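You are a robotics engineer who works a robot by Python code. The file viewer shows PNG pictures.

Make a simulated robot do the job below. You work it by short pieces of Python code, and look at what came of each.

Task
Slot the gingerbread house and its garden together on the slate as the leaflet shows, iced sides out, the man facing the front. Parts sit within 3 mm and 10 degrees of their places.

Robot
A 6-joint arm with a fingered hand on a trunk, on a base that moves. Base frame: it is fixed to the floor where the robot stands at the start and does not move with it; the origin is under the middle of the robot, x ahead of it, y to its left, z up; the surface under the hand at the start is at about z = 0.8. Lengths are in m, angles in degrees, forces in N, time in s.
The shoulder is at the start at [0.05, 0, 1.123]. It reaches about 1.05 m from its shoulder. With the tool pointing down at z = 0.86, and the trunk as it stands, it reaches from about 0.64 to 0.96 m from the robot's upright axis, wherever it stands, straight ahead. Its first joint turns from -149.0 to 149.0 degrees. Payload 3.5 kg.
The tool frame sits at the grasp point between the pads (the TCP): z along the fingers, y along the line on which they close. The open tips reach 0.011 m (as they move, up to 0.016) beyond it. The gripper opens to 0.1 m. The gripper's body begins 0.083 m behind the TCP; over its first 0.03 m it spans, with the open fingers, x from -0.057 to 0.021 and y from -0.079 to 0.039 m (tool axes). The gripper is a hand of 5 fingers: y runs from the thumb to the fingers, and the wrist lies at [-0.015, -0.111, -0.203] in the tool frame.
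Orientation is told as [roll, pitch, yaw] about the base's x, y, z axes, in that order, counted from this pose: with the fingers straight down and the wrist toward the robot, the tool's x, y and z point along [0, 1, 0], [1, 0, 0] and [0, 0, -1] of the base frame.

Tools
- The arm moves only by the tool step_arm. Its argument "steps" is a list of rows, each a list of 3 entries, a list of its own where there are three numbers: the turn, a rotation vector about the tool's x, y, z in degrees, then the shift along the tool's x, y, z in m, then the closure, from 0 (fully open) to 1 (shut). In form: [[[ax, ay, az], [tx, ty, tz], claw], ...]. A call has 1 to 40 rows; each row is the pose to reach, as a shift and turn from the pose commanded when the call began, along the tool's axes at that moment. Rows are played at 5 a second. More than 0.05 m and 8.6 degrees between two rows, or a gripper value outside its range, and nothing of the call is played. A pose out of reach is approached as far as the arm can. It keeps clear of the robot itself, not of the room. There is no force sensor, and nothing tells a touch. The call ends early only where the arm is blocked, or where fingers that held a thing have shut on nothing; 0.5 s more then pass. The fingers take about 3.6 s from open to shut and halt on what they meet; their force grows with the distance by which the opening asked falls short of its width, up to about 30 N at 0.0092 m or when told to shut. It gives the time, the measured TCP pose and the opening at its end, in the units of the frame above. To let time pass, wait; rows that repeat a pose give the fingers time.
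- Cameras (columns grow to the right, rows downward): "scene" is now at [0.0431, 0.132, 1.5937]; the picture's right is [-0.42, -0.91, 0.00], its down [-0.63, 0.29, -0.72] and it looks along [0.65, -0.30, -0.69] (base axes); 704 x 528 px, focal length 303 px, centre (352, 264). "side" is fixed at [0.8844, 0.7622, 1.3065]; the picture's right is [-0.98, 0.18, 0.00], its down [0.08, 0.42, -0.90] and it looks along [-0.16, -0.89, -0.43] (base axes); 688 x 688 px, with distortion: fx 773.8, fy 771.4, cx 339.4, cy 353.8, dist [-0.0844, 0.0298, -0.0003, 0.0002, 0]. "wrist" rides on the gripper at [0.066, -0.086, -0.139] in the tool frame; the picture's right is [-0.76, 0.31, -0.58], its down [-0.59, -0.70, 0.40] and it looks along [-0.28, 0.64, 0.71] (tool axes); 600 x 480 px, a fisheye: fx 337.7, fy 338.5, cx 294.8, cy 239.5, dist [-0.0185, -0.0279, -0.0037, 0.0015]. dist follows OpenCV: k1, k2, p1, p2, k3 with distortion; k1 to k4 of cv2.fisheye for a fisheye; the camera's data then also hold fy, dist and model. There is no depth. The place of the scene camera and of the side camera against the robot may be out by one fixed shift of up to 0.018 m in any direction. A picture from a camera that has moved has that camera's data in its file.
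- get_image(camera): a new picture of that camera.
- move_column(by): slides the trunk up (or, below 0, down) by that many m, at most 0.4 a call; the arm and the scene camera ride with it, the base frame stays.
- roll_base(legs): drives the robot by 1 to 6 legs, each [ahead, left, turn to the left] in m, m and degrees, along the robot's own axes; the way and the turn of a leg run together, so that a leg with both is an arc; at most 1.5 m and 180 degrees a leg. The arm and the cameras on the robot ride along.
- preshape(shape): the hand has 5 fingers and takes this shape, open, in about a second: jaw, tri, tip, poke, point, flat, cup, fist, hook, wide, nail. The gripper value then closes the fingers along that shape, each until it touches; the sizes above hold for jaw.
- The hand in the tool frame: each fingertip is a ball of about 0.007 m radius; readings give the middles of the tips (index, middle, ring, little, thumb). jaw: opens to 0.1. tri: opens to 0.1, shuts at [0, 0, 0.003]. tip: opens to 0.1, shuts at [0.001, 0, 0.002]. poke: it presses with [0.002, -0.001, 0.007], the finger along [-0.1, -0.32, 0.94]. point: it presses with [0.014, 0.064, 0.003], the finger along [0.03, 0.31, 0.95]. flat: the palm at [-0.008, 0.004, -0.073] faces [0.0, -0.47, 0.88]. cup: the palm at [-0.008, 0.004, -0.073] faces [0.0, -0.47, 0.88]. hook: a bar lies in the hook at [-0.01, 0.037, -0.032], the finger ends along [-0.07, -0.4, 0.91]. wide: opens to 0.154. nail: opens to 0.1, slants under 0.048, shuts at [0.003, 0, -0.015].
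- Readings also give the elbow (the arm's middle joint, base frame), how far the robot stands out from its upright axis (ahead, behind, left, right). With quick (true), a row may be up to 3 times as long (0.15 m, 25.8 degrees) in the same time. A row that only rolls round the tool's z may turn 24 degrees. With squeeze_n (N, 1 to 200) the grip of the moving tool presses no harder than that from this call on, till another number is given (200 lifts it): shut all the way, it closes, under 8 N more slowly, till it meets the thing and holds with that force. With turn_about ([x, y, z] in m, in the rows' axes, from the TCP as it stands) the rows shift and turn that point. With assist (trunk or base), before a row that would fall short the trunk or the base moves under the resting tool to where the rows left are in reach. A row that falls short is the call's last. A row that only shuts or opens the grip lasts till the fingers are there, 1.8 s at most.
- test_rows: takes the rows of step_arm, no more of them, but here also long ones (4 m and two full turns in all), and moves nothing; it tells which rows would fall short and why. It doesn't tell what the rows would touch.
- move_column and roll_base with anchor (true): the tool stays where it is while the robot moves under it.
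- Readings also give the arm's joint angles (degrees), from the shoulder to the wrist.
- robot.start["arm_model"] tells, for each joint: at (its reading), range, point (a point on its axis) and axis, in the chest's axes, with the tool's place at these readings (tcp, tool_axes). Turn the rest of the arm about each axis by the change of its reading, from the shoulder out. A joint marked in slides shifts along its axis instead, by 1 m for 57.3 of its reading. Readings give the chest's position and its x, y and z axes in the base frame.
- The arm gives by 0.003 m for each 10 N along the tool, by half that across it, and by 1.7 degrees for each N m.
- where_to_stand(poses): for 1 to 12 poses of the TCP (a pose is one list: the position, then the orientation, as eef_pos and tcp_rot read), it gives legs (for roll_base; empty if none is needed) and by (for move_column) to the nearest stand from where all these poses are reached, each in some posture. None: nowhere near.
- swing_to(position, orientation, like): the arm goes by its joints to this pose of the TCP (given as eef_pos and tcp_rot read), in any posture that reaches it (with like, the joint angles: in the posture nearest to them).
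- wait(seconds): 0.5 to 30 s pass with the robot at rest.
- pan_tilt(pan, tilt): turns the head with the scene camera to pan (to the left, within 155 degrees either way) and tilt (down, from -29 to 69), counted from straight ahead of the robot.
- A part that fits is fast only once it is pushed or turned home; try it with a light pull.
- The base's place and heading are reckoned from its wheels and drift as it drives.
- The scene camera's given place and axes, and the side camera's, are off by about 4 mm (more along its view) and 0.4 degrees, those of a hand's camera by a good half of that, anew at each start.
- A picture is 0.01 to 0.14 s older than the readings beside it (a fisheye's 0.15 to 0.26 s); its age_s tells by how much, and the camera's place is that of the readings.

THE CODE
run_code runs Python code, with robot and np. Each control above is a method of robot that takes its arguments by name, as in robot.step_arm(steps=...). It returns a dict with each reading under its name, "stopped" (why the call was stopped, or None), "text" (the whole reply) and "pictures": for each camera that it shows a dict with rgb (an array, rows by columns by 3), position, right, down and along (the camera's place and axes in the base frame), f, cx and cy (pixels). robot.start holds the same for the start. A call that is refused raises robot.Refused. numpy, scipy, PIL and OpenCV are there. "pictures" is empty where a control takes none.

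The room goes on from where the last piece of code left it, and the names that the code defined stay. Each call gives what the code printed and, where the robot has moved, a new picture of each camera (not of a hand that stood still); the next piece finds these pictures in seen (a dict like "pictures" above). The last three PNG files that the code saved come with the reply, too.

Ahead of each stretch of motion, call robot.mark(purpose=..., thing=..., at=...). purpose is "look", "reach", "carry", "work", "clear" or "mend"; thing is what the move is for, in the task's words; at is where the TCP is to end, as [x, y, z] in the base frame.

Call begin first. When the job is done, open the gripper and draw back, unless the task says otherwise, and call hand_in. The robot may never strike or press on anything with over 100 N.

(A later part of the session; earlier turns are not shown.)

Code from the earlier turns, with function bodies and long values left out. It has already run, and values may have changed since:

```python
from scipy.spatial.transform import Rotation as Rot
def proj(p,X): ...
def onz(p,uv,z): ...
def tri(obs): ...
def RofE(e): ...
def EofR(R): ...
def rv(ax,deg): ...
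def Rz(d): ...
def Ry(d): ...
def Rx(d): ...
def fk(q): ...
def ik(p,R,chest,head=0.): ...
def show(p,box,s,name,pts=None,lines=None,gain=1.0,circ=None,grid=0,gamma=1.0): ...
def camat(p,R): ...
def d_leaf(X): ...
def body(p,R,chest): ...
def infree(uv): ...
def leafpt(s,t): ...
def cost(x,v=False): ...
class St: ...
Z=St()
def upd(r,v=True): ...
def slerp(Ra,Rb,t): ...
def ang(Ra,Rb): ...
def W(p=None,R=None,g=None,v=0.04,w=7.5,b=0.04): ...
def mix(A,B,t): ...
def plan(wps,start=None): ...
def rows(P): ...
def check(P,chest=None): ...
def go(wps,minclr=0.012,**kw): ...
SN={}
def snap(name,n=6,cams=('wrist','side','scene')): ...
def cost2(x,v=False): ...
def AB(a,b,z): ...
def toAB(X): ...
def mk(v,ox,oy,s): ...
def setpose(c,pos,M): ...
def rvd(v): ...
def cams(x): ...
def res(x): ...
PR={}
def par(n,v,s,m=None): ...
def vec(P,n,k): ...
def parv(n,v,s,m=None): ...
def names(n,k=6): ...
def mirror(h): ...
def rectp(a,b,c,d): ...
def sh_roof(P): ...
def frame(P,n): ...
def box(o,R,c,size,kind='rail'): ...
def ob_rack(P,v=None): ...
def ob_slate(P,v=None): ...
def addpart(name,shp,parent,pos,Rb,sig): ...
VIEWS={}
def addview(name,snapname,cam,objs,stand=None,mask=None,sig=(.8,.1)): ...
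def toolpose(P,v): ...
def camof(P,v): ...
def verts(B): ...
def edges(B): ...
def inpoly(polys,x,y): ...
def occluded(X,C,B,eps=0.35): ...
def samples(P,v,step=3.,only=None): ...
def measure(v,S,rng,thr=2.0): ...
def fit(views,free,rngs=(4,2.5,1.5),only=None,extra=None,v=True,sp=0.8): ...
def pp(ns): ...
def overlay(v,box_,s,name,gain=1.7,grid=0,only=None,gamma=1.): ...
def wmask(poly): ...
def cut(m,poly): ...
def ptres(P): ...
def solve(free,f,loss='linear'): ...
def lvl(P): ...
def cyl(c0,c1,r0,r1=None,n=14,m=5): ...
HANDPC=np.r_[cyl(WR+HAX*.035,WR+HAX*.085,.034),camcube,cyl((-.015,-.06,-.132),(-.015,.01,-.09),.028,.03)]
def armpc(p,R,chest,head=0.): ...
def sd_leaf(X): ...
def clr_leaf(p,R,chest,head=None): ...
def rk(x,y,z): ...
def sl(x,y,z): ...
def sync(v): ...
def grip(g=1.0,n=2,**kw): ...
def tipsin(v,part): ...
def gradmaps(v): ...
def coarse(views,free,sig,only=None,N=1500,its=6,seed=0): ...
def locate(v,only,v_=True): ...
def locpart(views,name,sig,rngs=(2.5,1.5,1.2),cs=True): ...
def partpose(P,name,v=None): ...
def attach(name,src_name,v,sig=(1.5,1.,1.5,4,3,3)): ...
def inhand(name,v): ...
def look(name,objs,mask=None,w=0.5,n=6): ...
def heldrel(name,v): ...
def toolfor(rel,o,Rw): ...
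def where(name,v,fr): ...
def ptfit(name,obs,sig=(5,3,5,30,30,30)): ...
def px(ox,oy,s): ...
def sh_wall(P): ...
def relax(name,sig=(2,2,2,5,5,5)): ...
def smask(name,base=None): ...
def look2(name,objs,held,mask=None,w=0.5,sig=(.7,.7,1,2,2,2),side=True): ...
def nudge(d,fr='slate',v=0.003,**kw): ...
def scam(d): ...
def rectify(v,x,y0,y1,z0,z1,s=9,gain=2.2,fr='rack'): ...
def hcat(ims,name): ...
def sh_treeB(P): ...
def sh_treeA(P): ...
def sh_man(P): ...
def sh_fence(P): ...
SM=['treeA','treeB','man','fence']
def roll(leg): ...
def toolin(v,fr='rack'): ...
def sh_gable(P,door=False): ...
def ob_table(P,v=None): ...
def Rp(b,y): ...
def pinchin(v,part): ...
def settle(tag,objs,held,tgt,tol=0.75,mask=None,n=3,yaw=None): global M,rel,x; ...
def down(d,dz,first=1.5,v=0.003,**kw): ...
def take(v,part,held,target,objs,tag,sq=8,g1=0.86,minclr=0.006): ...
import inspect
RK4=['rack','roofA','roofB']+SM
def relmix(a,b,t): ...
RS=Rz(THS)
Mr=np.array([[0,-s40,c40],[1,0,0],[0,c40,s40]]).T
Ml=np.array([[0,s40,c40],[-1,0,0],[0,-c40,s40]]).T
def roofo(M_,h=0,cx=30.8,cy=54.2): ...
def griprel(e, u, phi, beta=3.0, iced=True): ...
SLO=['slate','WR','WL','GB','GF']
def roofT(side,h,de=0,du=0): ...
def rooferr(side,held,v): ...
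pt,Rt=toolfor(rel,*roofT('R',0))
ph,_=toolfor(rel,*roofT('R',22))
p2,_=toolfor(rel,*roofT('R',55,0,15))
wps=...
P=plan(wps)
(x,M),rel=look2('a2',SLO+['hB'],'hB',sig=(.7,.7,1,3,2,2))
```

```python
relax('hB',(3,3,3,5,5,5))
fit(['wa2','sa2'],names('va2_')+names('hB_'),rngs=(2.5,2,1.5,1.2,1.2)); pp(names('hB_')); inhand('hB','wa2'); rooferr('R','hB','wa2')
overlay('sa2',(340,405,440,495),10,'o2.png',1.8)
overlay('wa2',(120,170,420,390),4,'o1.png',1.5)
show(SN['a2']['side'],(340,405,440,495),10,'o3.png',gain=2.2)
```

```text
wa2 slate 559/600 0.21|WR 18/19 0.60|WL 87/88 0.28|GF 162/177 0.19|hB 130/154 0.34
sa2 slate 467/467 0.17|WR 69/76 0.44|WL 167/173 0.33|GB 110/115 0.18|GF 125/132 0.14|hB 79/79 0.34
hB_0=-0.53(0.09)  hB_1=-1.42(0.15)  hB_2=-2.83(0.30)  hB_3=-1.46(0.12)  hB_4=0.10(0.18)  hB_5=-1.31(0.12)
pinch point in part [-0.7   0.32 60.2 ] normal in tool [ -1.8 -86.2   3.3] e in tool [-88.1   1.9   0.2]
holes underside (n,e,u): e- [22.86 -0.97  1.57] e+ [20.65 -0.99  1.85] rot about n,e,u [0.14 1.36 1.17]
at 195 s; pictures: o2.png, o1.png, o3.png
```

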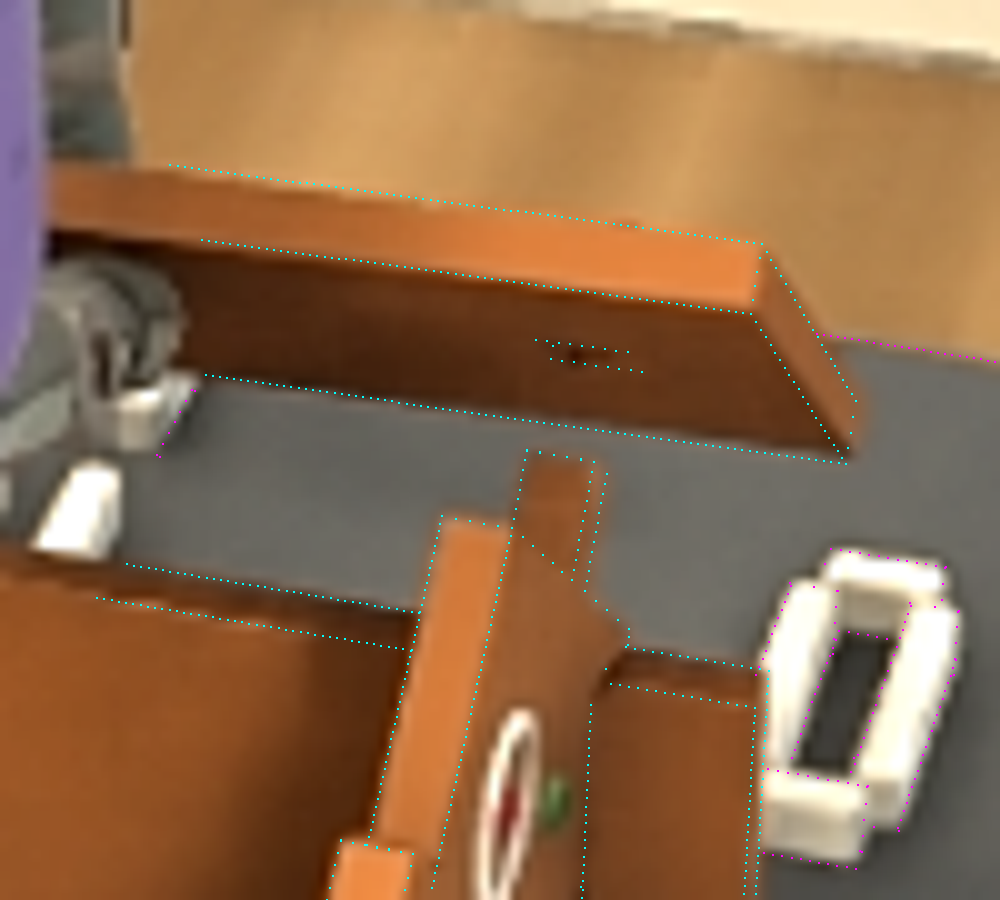

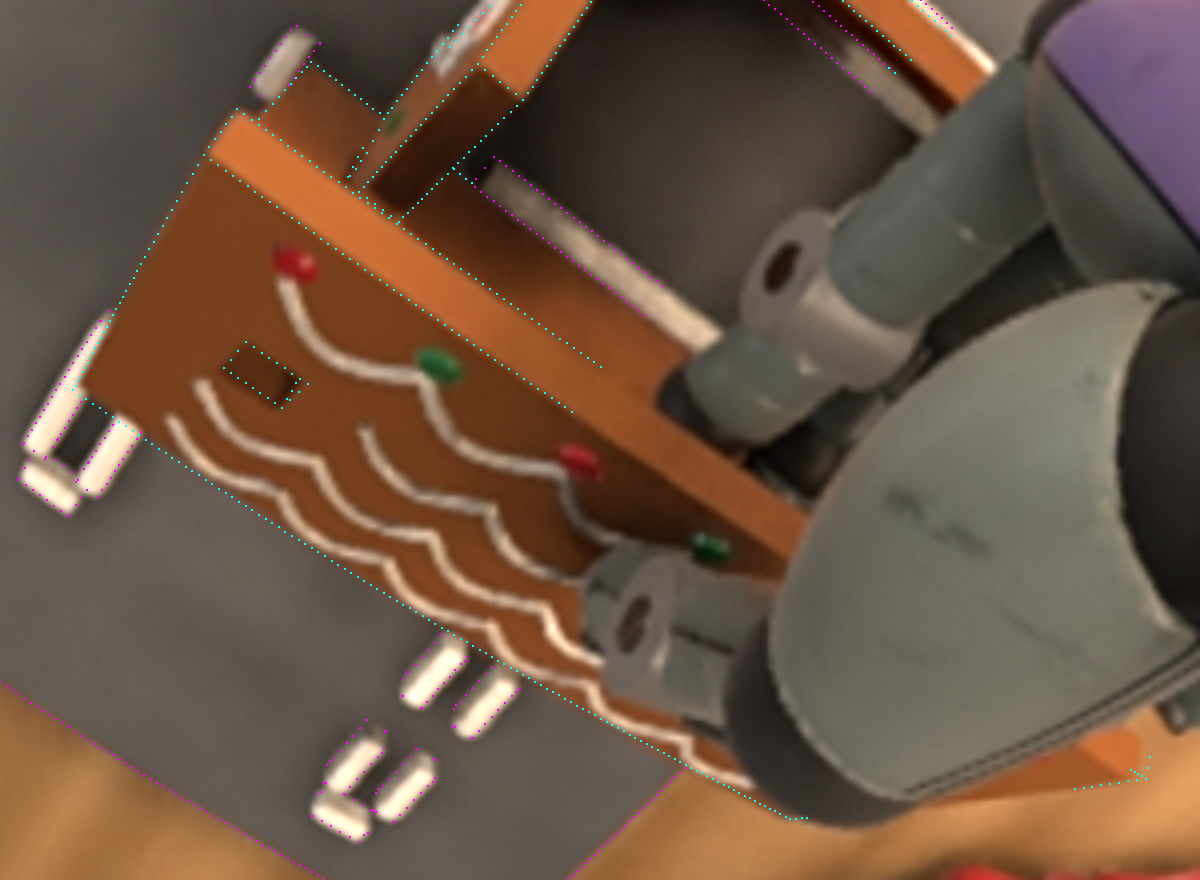

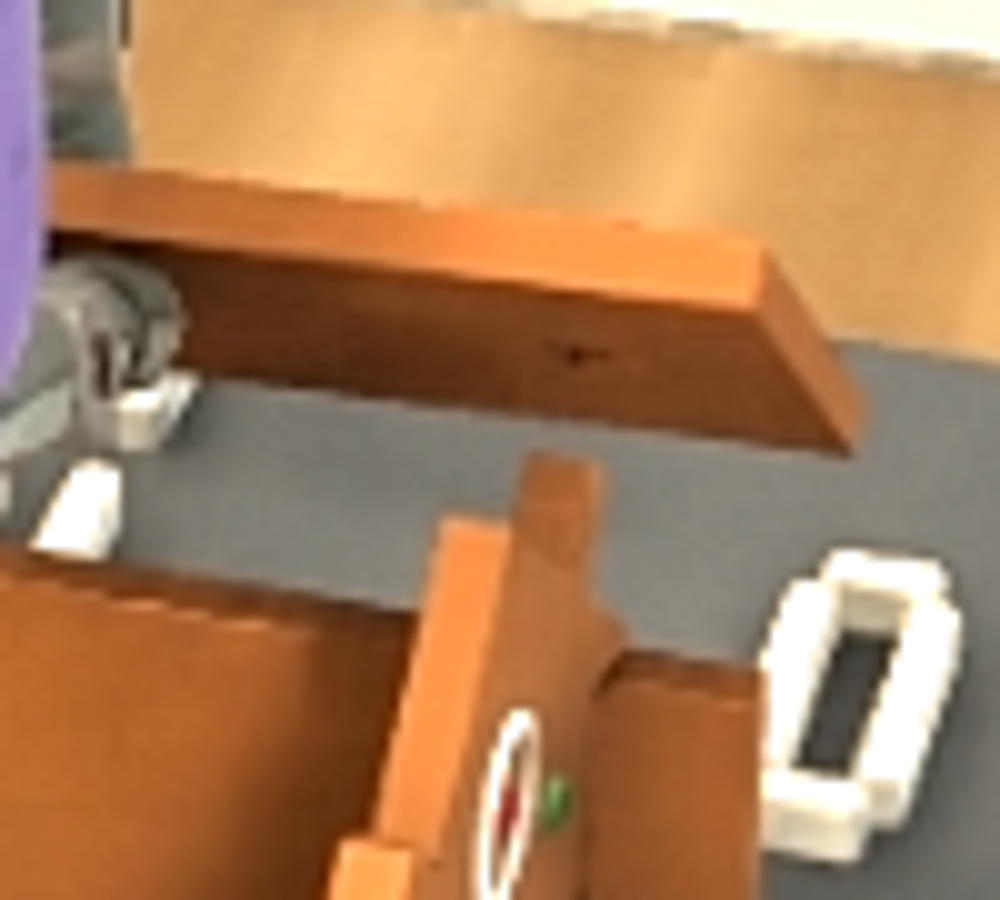

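```python
rel2=heldrel('hB','wa2'); rm=relmix(rel,rel2,0.4); sync('wa2')
go([W(*toolfor(rm,*roofT('R',14.7)),v=0.003,w=1.5)])
(x,M),rel=look2('a3',SLO+['hB'],'hB',sig=(.7,.7,1,1.5,1,1.5))
fit(['wa3','sa3'],names('va3_')+names('hB_'),rngs=(2.5,2,1.5,1.2)); rooferr('R','hB','wa3'); rel=heldrel('hB','wa3')
overlay('sa3',(340,405,440,495),10,'o2.png',1.8)
overlay('wa3',(120,170,420,390),4,'o1.png',1.5)
```

```text
sync [ 0.02  0.03 -0.09] [-0.01  0.02  0.  ]
rows 5 ok True qmin [-18.8  81.6   0.    8.3 -12.1 -92.5 -44.3] qmax [-18.3  82.3   0.    8.7 -11.1 -92.4 -43. ] leaf clr 0.215 at 0
t 196.6 stopped None pos [0.7665, 0.1022, 0.9084] [-2.0, 53.0, 61.1] gap 0.0009 q [-18.7, 81.8, 0.0, 8.6, -11.9, -92.5, -43.4] chest [0.1783, -0.016, 1.211] err mm [ 0.  -0.9 -0.2] deg [0.24 0.09 0.11]
gap 0.001 [[0.0085, 0.0062, 0.0018], [-0.0083, 0.0078, 0.0035], [-0.0007, -0.0102, 0.003]]
coarse 0.78 -> 0.79 [-0.5  0.4 -0.4]
wa3 slate 574/619 0.17
va3_0=-0.47(0.19)  va3_1=0.41(0.23)  va3_2=0.19(0.20)  va3_3=0.06(0.08)  va3_4=-0.00(0.09)  va3_5=-0.01(0.04)
coarse 0.45 -> 0.71 [ 0.3 -0.1  0.8 -0.9  0.1 -1.6]
wa3 hB 114/124 0.21
hB_0=-0.14(0.11)  hB_1=-0.86(0.64)  hB_2=-0.77(1.06)  hB_3=-1.91(0.22)  hB_4=0.12(0.19)  hB_5=-2.82(0.20)
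wa3 slate 573/616 0.20|WR 18/19 0.68|WL 90/100 0.17|GF 166/186 0.19|hB 112/126 0.23
sa3 slate 477/477 0.17|WR 67/74 0.43|WL 169/173 0.38|GB 103/108 0.16|GF 127/132 0.14|hB 74/76 0.13
pinch point in part [-0.52  0.7  61.79] normal in tool [ -3.3 -85.    3.8] e in tool [-86.7   3.3   0.2]
hB in slate [ 30.04 -25.47  56.3 ] yaw,pitch,roll [-86.66 -49.28  -2.32]
sync [-0.72 -0.61 -0.03] [0.16 0.08 0.24]
wa3 slate 572/616 0.20|WR 18/19 0.69|WL 90/100 0.16|GF 168/186 0.20|hB 111/126 0.22
sa3 slate 477/477 0.17|WR 67/74 0.43|WL 169/173 0.38|GB 103/108 0.16|GF 127/132 0.14|hB 74/76 0.14
holes underside (n,e,u): e- [16.99 -0.8  -1.63] e+ [13.22 -0.87 -1.62] rot about n,e,u [-0.    0.57  2.  ]
at 197 s; pictures: scene, wrist, side, o2.png, o1.png
```

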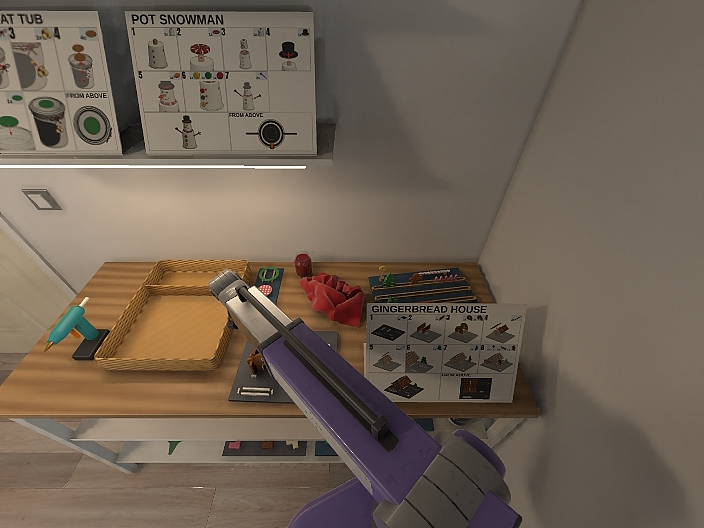

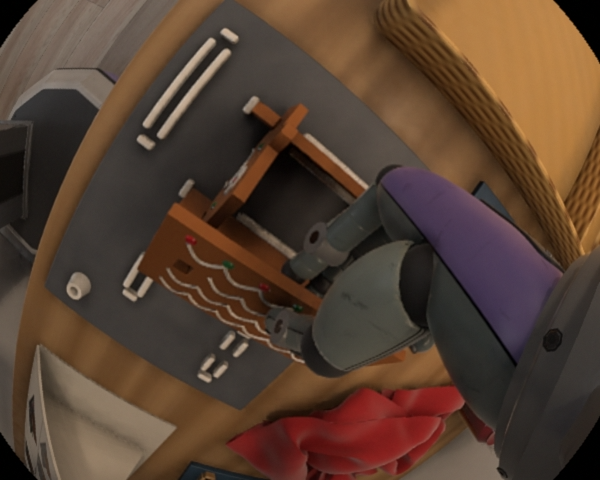

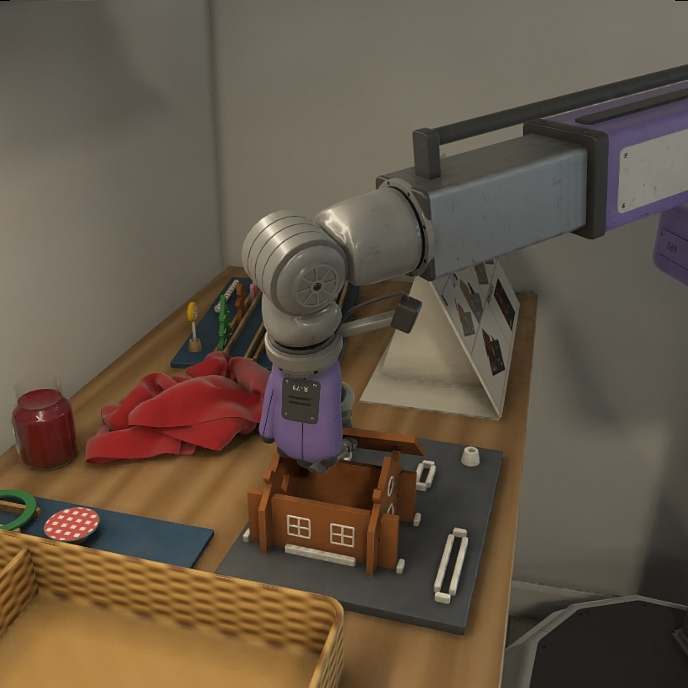

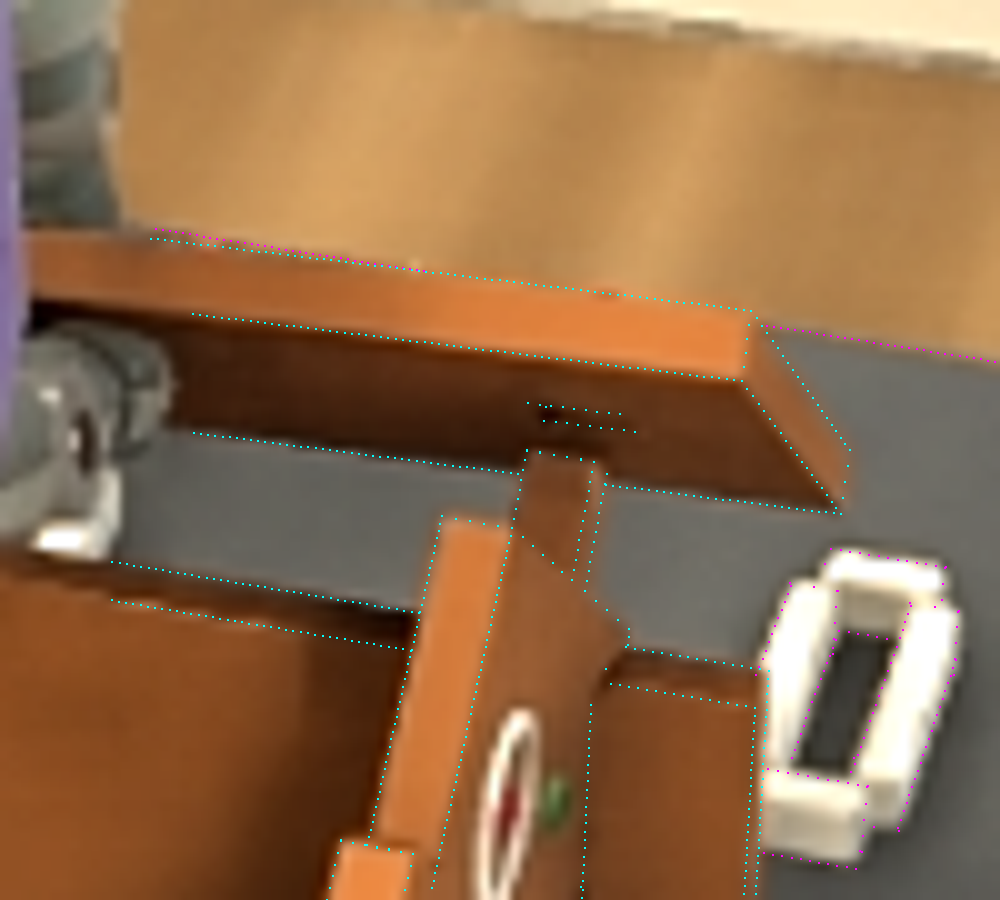

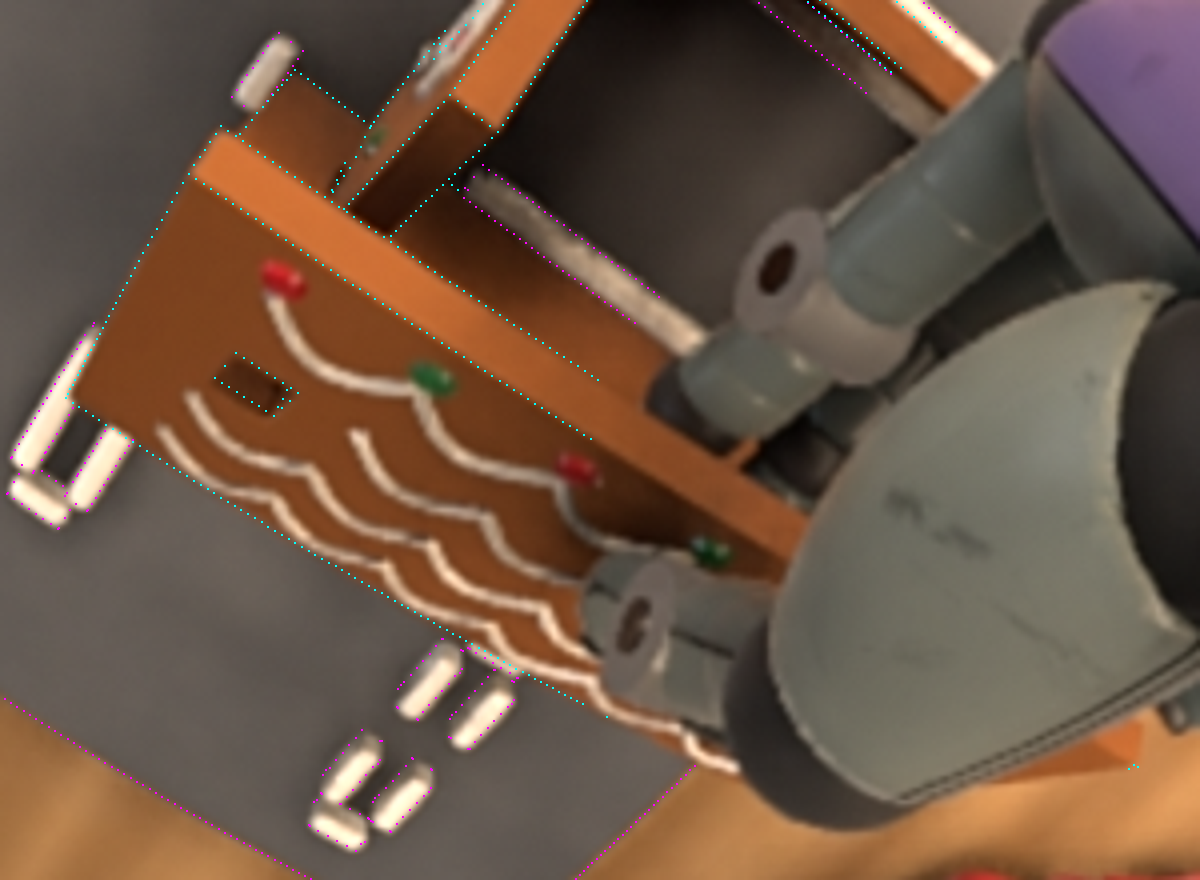

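```python
sync('wa3')
t_,Rt_=roofT('R',0); n_,e_,u_=Rt_.T
o,Rw_=partpose(PR,'hB','wa3'); c=(o+Rw_@[-3.5,0,47.2])/1000
def about(c,dR,d): return c+dR@(Z.p-c)+d,dR@Z.R
dR=Rot.from_rotvec(-1.2*u_-0.3*e_,degrees=True).as_matrix()
d=(0.85*e_+1.45*u_)/1000
go([W(*about(c,dR,d-0.0008*n_),v=0.0015,w=0.8,b=0.0005),W(*about(c,dR,d-0.0066*n_),v=0.002)])
(x,M),rel=look2('a4',SLO+['hB'],'hB',sig=(.7,.7,1,1.5,1,1.5))
fit(['wa4','sa4'],names('va4_')+names('hB_'),rngs=(2.5,2,1.5,1.2)); rooferr('R','hB','wa4'); rel=heldrel('hB','wa4')
overlay('sa4',(340,405,440,495),10,'o2.png',1.8)
overlay('wa4',(120,170,420,390),4,'o1.png',1.5)
```

```text
sync [ 0. -0. -0.] [0. 0. 0.]
rows 7 ok True qmin [-19.2  81.3   0.    8.7 -12.7 -92.4 -43.1] qmax [-18.8  81.6   0.    8.9 -12.1 -92.  -41.8] leaf clr 0.216 at 0
t 198.9 stopped None pos [0.7689, 0.1074, 0.9055] [-3.3, 53.6, 59.3] gap 0.0003 q [-19.3, 81.5, 0.0, 8.9, -12.6, -92.5, -41.9] chest [0.1782, -0.016, 1.211] err mm [0.  0.4 1.1] deg [-0.15  0.32 -0.11]
gap 0.0003 [[0.0085, 0.0062, 0.0018], [-0.0085, 0.007, 0.0031], [0.0012, -0.0107, 0.004]]
coarse 0.79 -> 0.79 [ 0.3  0.1 -0. ]
wa4 slate 575/614 0.18
va4_0=0.14(0.19)  va4_1=-0.15(0.23)  va4_2=0.21(0.21)  va4_3=0.04(0.08)  va4_4=0.00(0.09)  va4_5=0.02(0.04)
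coarse 0.52 -> 0.75 [ 0.3 -0.1  0.2 -2.  -0.2  0.1]
wa4 hB 117/127 0.21
hB_0=0.33(0.10)  hB_1=-1.45(0.28)  hB_2=-0.98(0.51)  hB_3=-3.86(0.13)  hB_4=-0.33(0.22)  hB_5=-2.35(0.18)
wa4 slate 585/625 0.17|WR 11/14 0.44|WL 69/78 0.24|GF 171/183 0.27|hB 116/127 0.22
sa4 slate 488/488 0.16|WR 64/71 0.43|WL 171/173 0.46|GB 96/98 0.29|GF 120/128 0.32|hB 71/71 0.11
pinch point in part [-0.91  1.2  61.7 ] normal in tool [ -2.9 -83.6   5.6] e in tool [-87.1   2.9  -0.3]
hB in slate [ 30.67 -19.03  52.9 ] yaw,pitch,roll [-88.73 -48.13  -0.49]
sync [0.29 0.29 1.37] [-0.2   0.47 -0.01]
wa4 slate 586/625 0.17|WR 12/14 0.45|WL 69/78 0.24|GF 173/185 0.26|hB 117/127 0.22
sa4 slate 488/488 0.16|WR 64/71 0.43|WL 171/173 0.46|GB 96/98 0.29|GF 120/128 0.32|hB 70/71 0.11
holes underside (n,e,u): e- [ 9.95 -0.29  0.93] e+ [ 8.74 -0.29  1.4 ] rot about n,e,u [0.24 1.75 0.65]
at 199 s; pictures: scene, wrist, side, o2.png, o1.png
```

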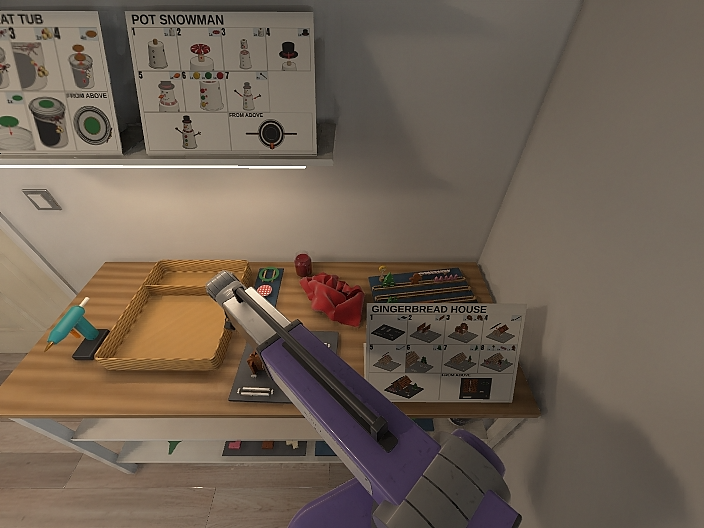

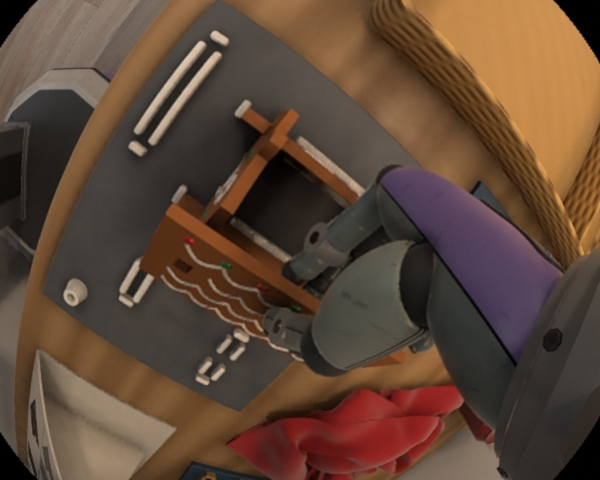

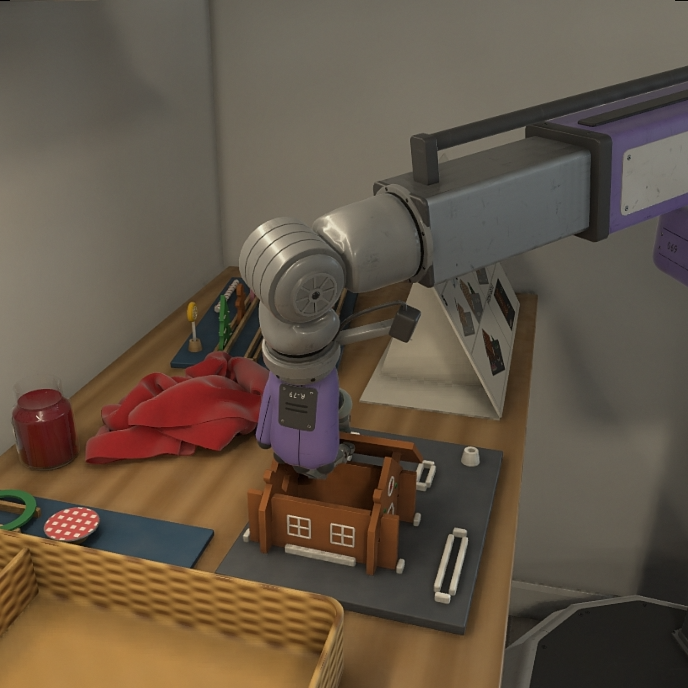

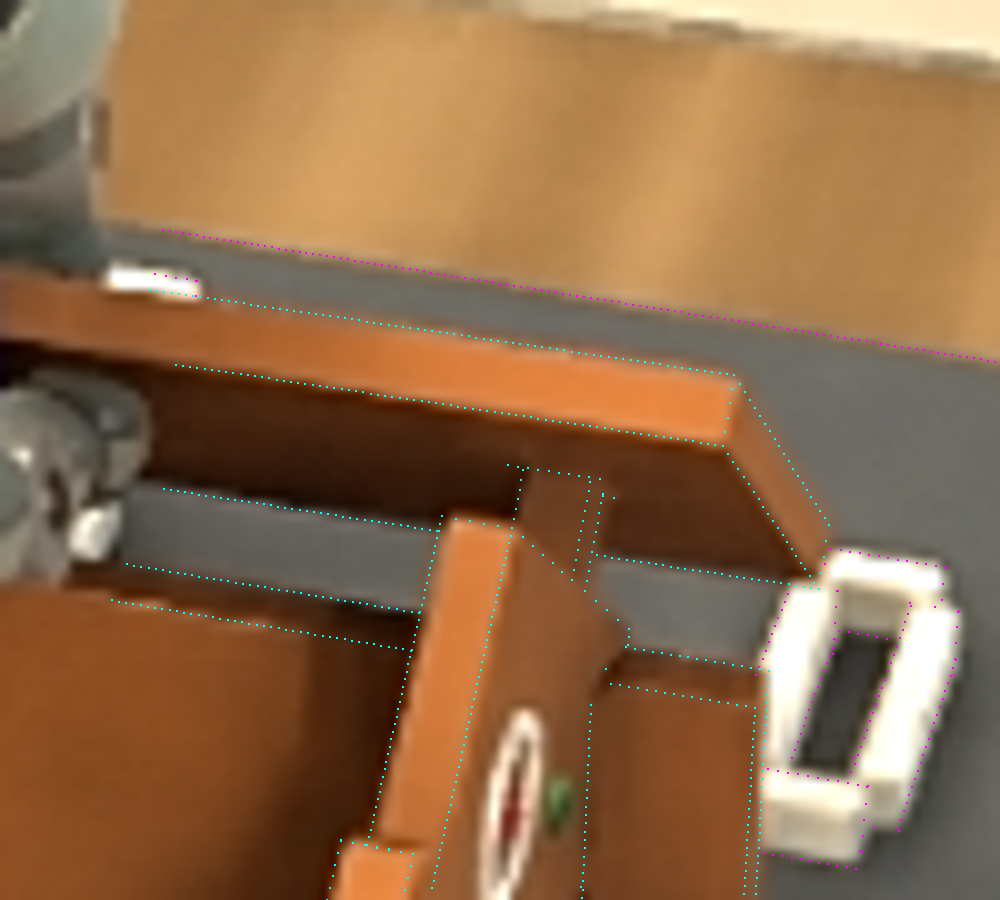

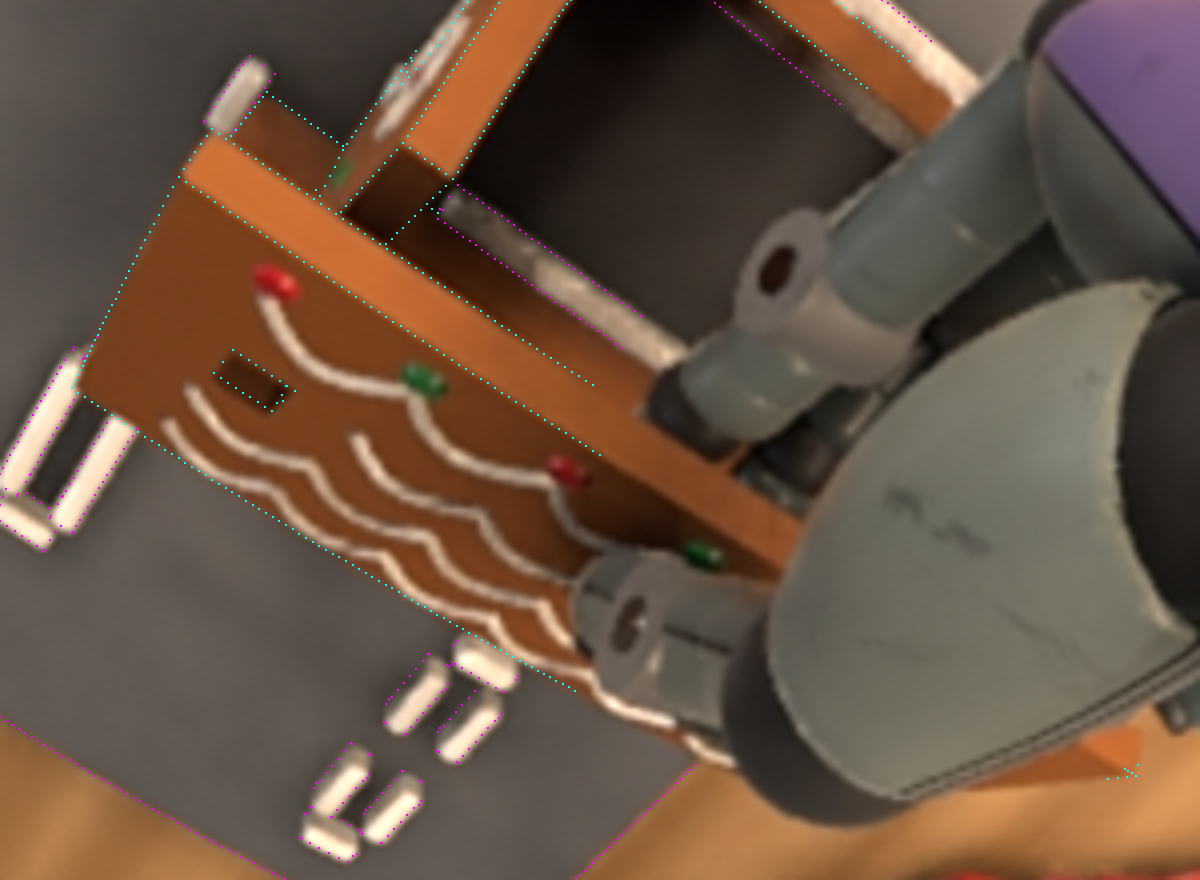

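```python
sync('wa4')
o,Rw_=partpose(PR,'hB','wa4'); c=(o+Rw_@[-3.5,0,47.2])/1000
dR=Rot.from_rotvec(-0.4*u_-1.4*e_-0.2*n_,degrees=True).as_matrix()
d=(0.2*e_-1.1*u_)/1000
go([W(*about(c,dR,d-0.003*n_),v=0.002,w=0.8,b=0.001),W(*about(c,dR,d-0.0095*n_),v=0.002)])
(x,M),rel=look2('a5',SLO+['hB'],'hB',sig=(.7,.7,1,1.5,1,1.5))
fit(['wa5','sa5'],names('va5_')+names('hB_'),rngs=(2.5,2,1.5,1.2)); rooferr('R','hB','wa5'); rel=heldrel('hB','wa5')
overlay('sa5',(240,405,440,535),5,'o2.png',1.8)
overlay('wa5',(120,170,420,390),4,'o1.png',1.5)
```

```text
sync [0. 0. 0.] [0. 0. 0.]
rows 8 ok True qmin [-19.9  80.5   0.    9.1 -13.6 -93.1 -41.8] qmax [-19.3  81.3   0.    9.6 -12.7 -92.6 -40.7] leaf clr 0.219 at 0
t 201.1 stopped None pos [0.7731, 0.112, 0.8986] [-3.5, 55.0, 58.6] gap 0.0039 q [-19.9, 80.8, 0.0, 9.5, -13.3, -93.0, -40.8] chest [0.1786, -0.0156, 1.2094] err mm [ 1.2 -0.1  1.1] deg [ 0.12  0.   -0.23]
gap 0.0041 [[0.0087, 0.0063, 0.0016], [-0.0101, 0.0071, 0.002], [0.0001, -0.0096, 0.003]]
coarse 0.76 -> 0.80 [-0.9  0.7  0.3]
wa5 slate 632/668 0.17
va5_0=-0.97(0.17)  va5_1=0.85(0.19)  va5_2=0.51(0.20)  va5_3=0.06(0.08)  va5_4=-0.02(0.08)  va5_5=0.05(0.04)
coarse 0.65 -> 0.76 [-0.3  0.4 -0.3 -0.1 -0.1  0.4]
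wa5 hB 118/125 0.19
hB_0=-0.36(0.10)  hB_1=-1.39(0.23)  hB_2=-1.64(0.43)  hB_3=-3.61(0.13)  hB_4=-0.17(0.21)  hB_5=-2.00(0.17)
wa5 slate 630/667 0.17|WR 7/10 0.29|WL 97/109 0.46|GF 183/197 0.34|hB 114/125 0.19
sa5 slate 494/494 0.16|WR 66/69 0.51|WL 171/173 0.48|GB 58/62 0.77|GF 119/124 0.34|hB 64/65 0.11
pinch point in part [-0.94  0.45 60.94] normal in tool [ -2.6 -84.1   5.2] e in tool [-87.4   2.6  -0.1]
hB in slate [ 30.76 -13.89  47.63] yaw,pitch,roll [-89.83 -49.89  -0.1 ]
sync [-0.24  0.37  0.97] [ 0.06  0.02 -0.07]
wa5 slate 629/667 0.17|WR 7/10 0.30|WL 97/109 0.46|GF 181/195 0.33|hB 113/125 0.20
sa5 slate 494/494 0.16|WR 66/69 0.51|WL 171/173 0.48|GB 58/62 0.77|GF 119/124 0.34|hB 64/64 0.10
holes underside (n,e,u): e- [0.47 0.23 1.8 ] e+ [0.63 0.23 1.42] rot about n,e,u [-0.2   0.   -0.08]
at 202 s; pictures: scene, wrist, side, o2.png, o1.png
```

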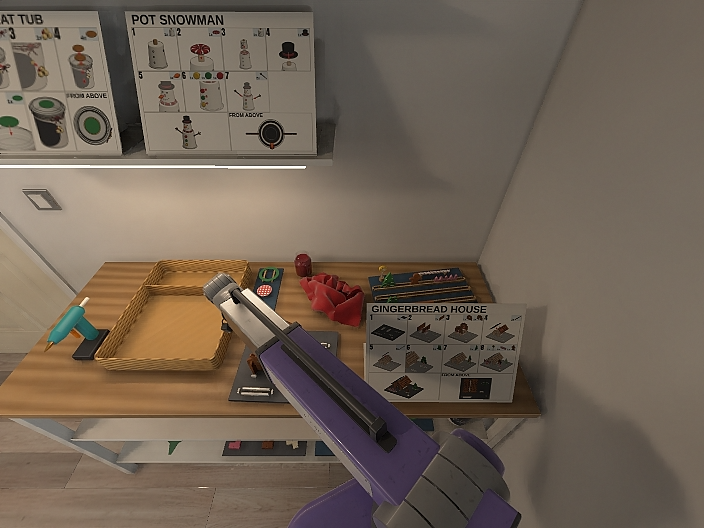

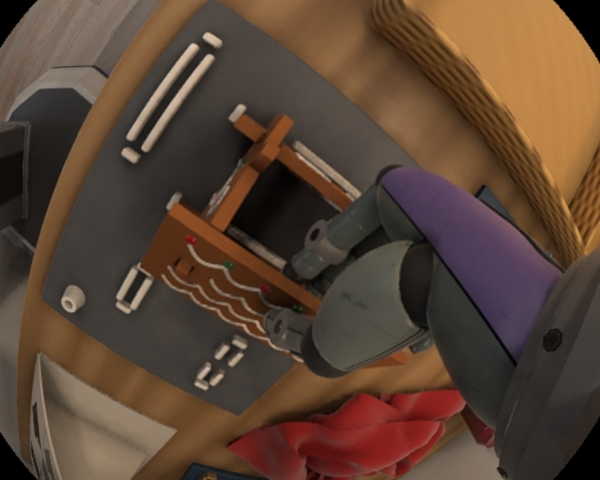

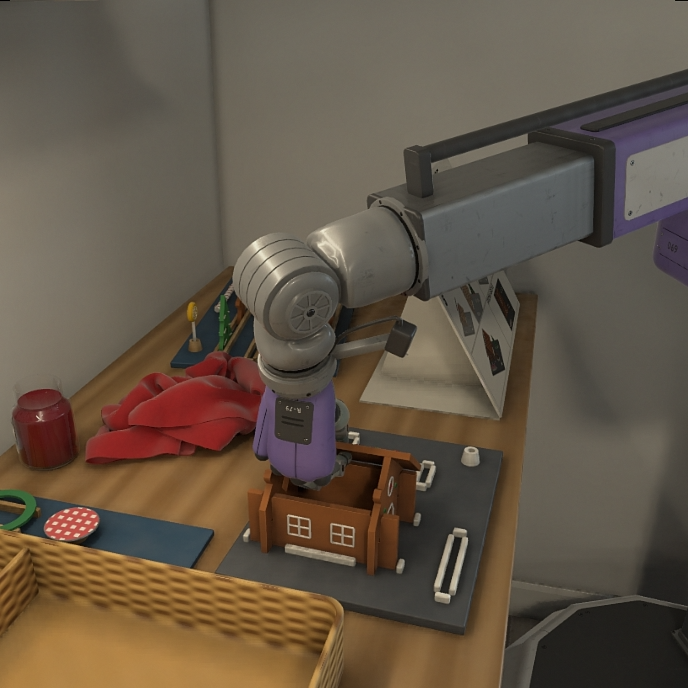

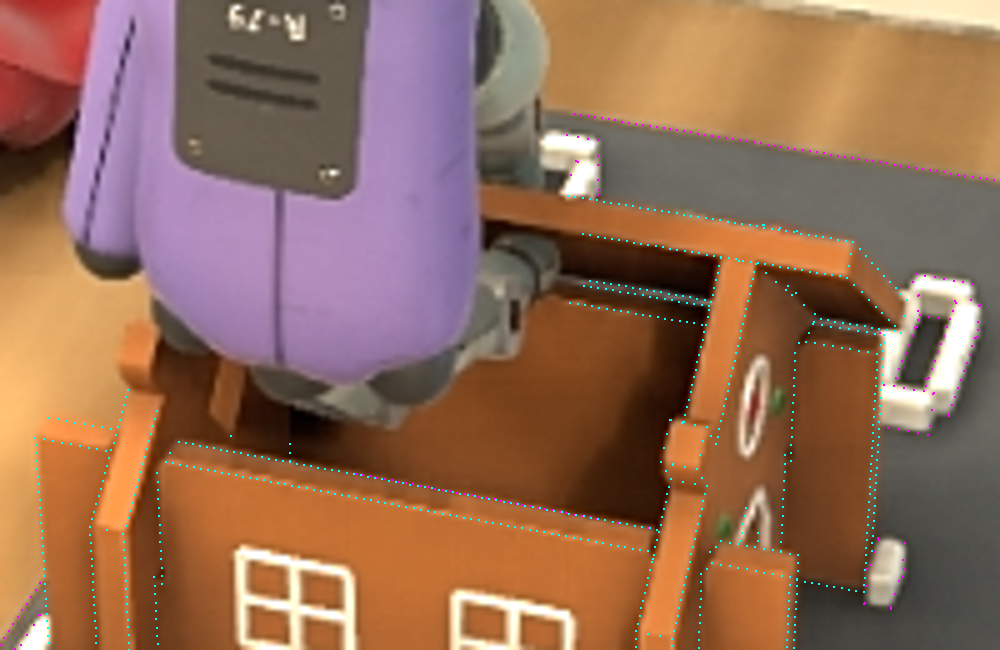

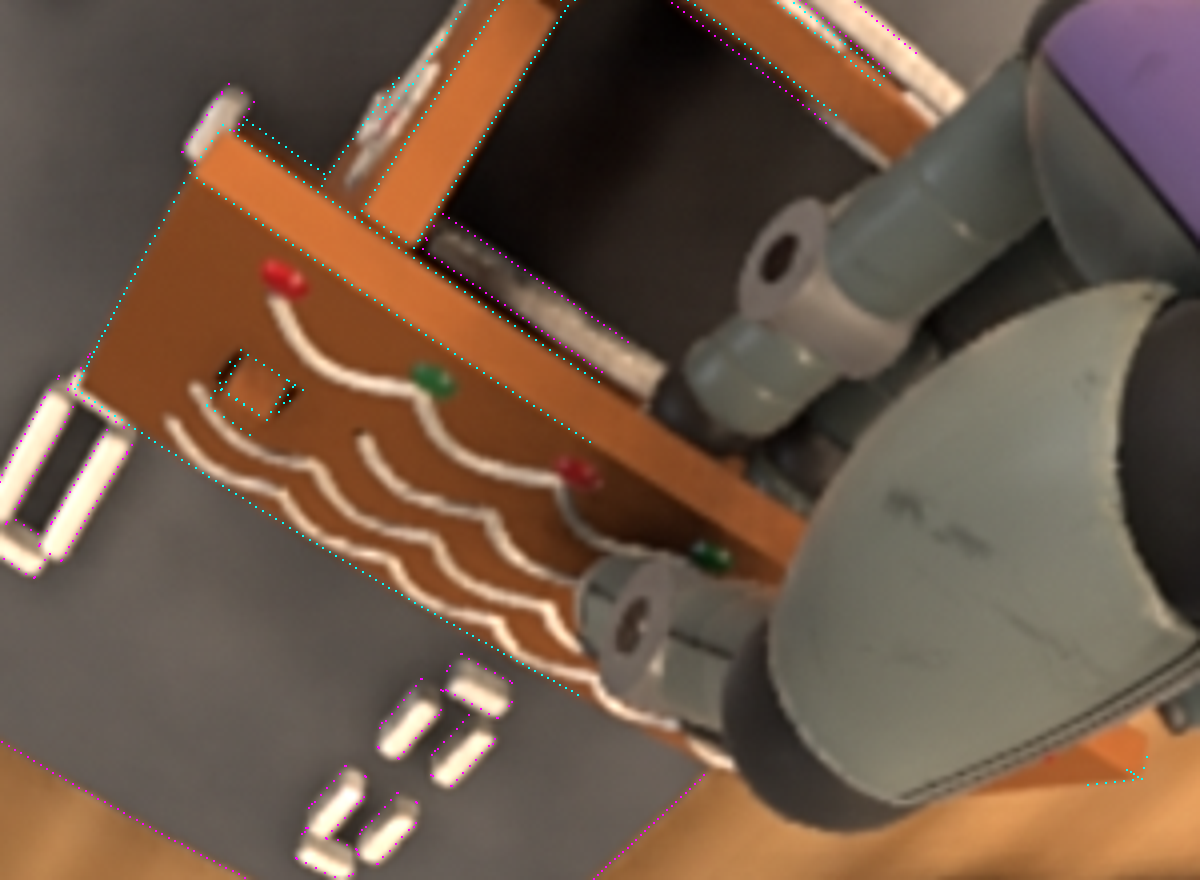

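```python
def redm(im):
    im=np.asarray(im,float); return (im[...,0]>1.9*im[...,1])&(im[...,2]>0.75*im[...,1])&(im[...,0]>25)
vs=[v for v in VIEWS if v[0]=='w']
ctr=AB(0.9,0.25,0.83); good=[]
for v in vs:
    c=camof(PR,v); uv=proj(c,ctr)[0]
    if (ctr-c['position'])@c['along']>0 and 0<uv[0]<600 and 0<uv[1]<480:
        good.append(v); print(v,np.round(uv),np.round(toAB(c['position']),2),redm(VIEWS[v]['im']).sum())
print([v for v in VIEWS if v[0] not in 'ws'])
show(SN['z']['side'],(70,330,330,480),5,'o1.png',gain=1.6,grid=20)
show(SN['a5']['wrist'],(210,360,510,480),4,'o2.png',gain=1.4,grid=20)
show(SN['z']['scene'],(290,260,380,340),11,'o3.png',gain=1.6,grid=10)
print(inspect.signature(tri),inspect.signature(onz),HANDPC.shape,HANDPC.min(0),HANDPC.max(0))
```

```text
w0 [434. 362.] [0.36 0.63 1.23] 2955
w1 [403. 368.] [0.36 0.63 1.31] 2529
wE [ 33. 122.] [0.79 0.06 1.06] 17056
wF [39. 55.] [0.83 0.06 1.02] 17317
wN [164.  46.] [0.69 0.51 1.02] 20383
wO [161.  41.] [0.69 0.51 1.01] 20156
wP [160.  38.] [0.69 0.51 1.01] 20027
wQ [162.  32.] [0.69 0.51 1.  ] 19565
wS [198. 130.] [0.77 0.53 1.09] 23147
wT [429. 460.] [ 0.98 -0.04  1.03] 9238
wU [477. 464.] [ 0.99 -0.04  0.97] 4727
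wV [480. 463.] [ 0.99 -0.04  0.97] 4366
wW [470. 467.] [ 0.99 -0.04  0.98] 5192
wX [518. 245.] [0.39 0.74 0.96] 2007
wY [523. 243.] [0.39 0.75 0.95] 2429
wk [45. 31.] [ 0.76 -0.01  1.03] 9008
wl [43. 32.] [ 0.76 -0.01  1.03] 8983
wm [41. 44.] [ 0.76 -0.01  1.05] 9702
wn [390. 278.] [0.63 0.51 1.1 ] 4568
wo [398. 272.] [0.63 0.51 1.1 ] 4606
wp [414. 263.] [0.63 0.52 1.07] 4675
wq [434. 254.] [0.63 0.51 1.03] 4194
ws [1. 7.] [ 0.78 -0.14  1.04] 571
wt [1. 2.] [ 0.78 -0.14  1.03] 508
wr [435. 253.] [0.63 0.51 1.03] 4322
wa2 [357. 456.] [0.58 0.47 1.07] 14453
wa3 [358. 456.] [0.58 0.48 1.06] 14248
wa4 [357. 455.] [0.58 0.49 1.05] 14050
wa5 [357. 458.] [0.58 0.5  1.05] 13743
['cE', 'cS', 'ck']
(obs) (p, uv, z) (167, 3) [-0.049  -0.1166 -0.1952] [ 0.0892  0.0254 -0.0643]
at 202 s; pictures: o1.png, o2.png, o3.png
```

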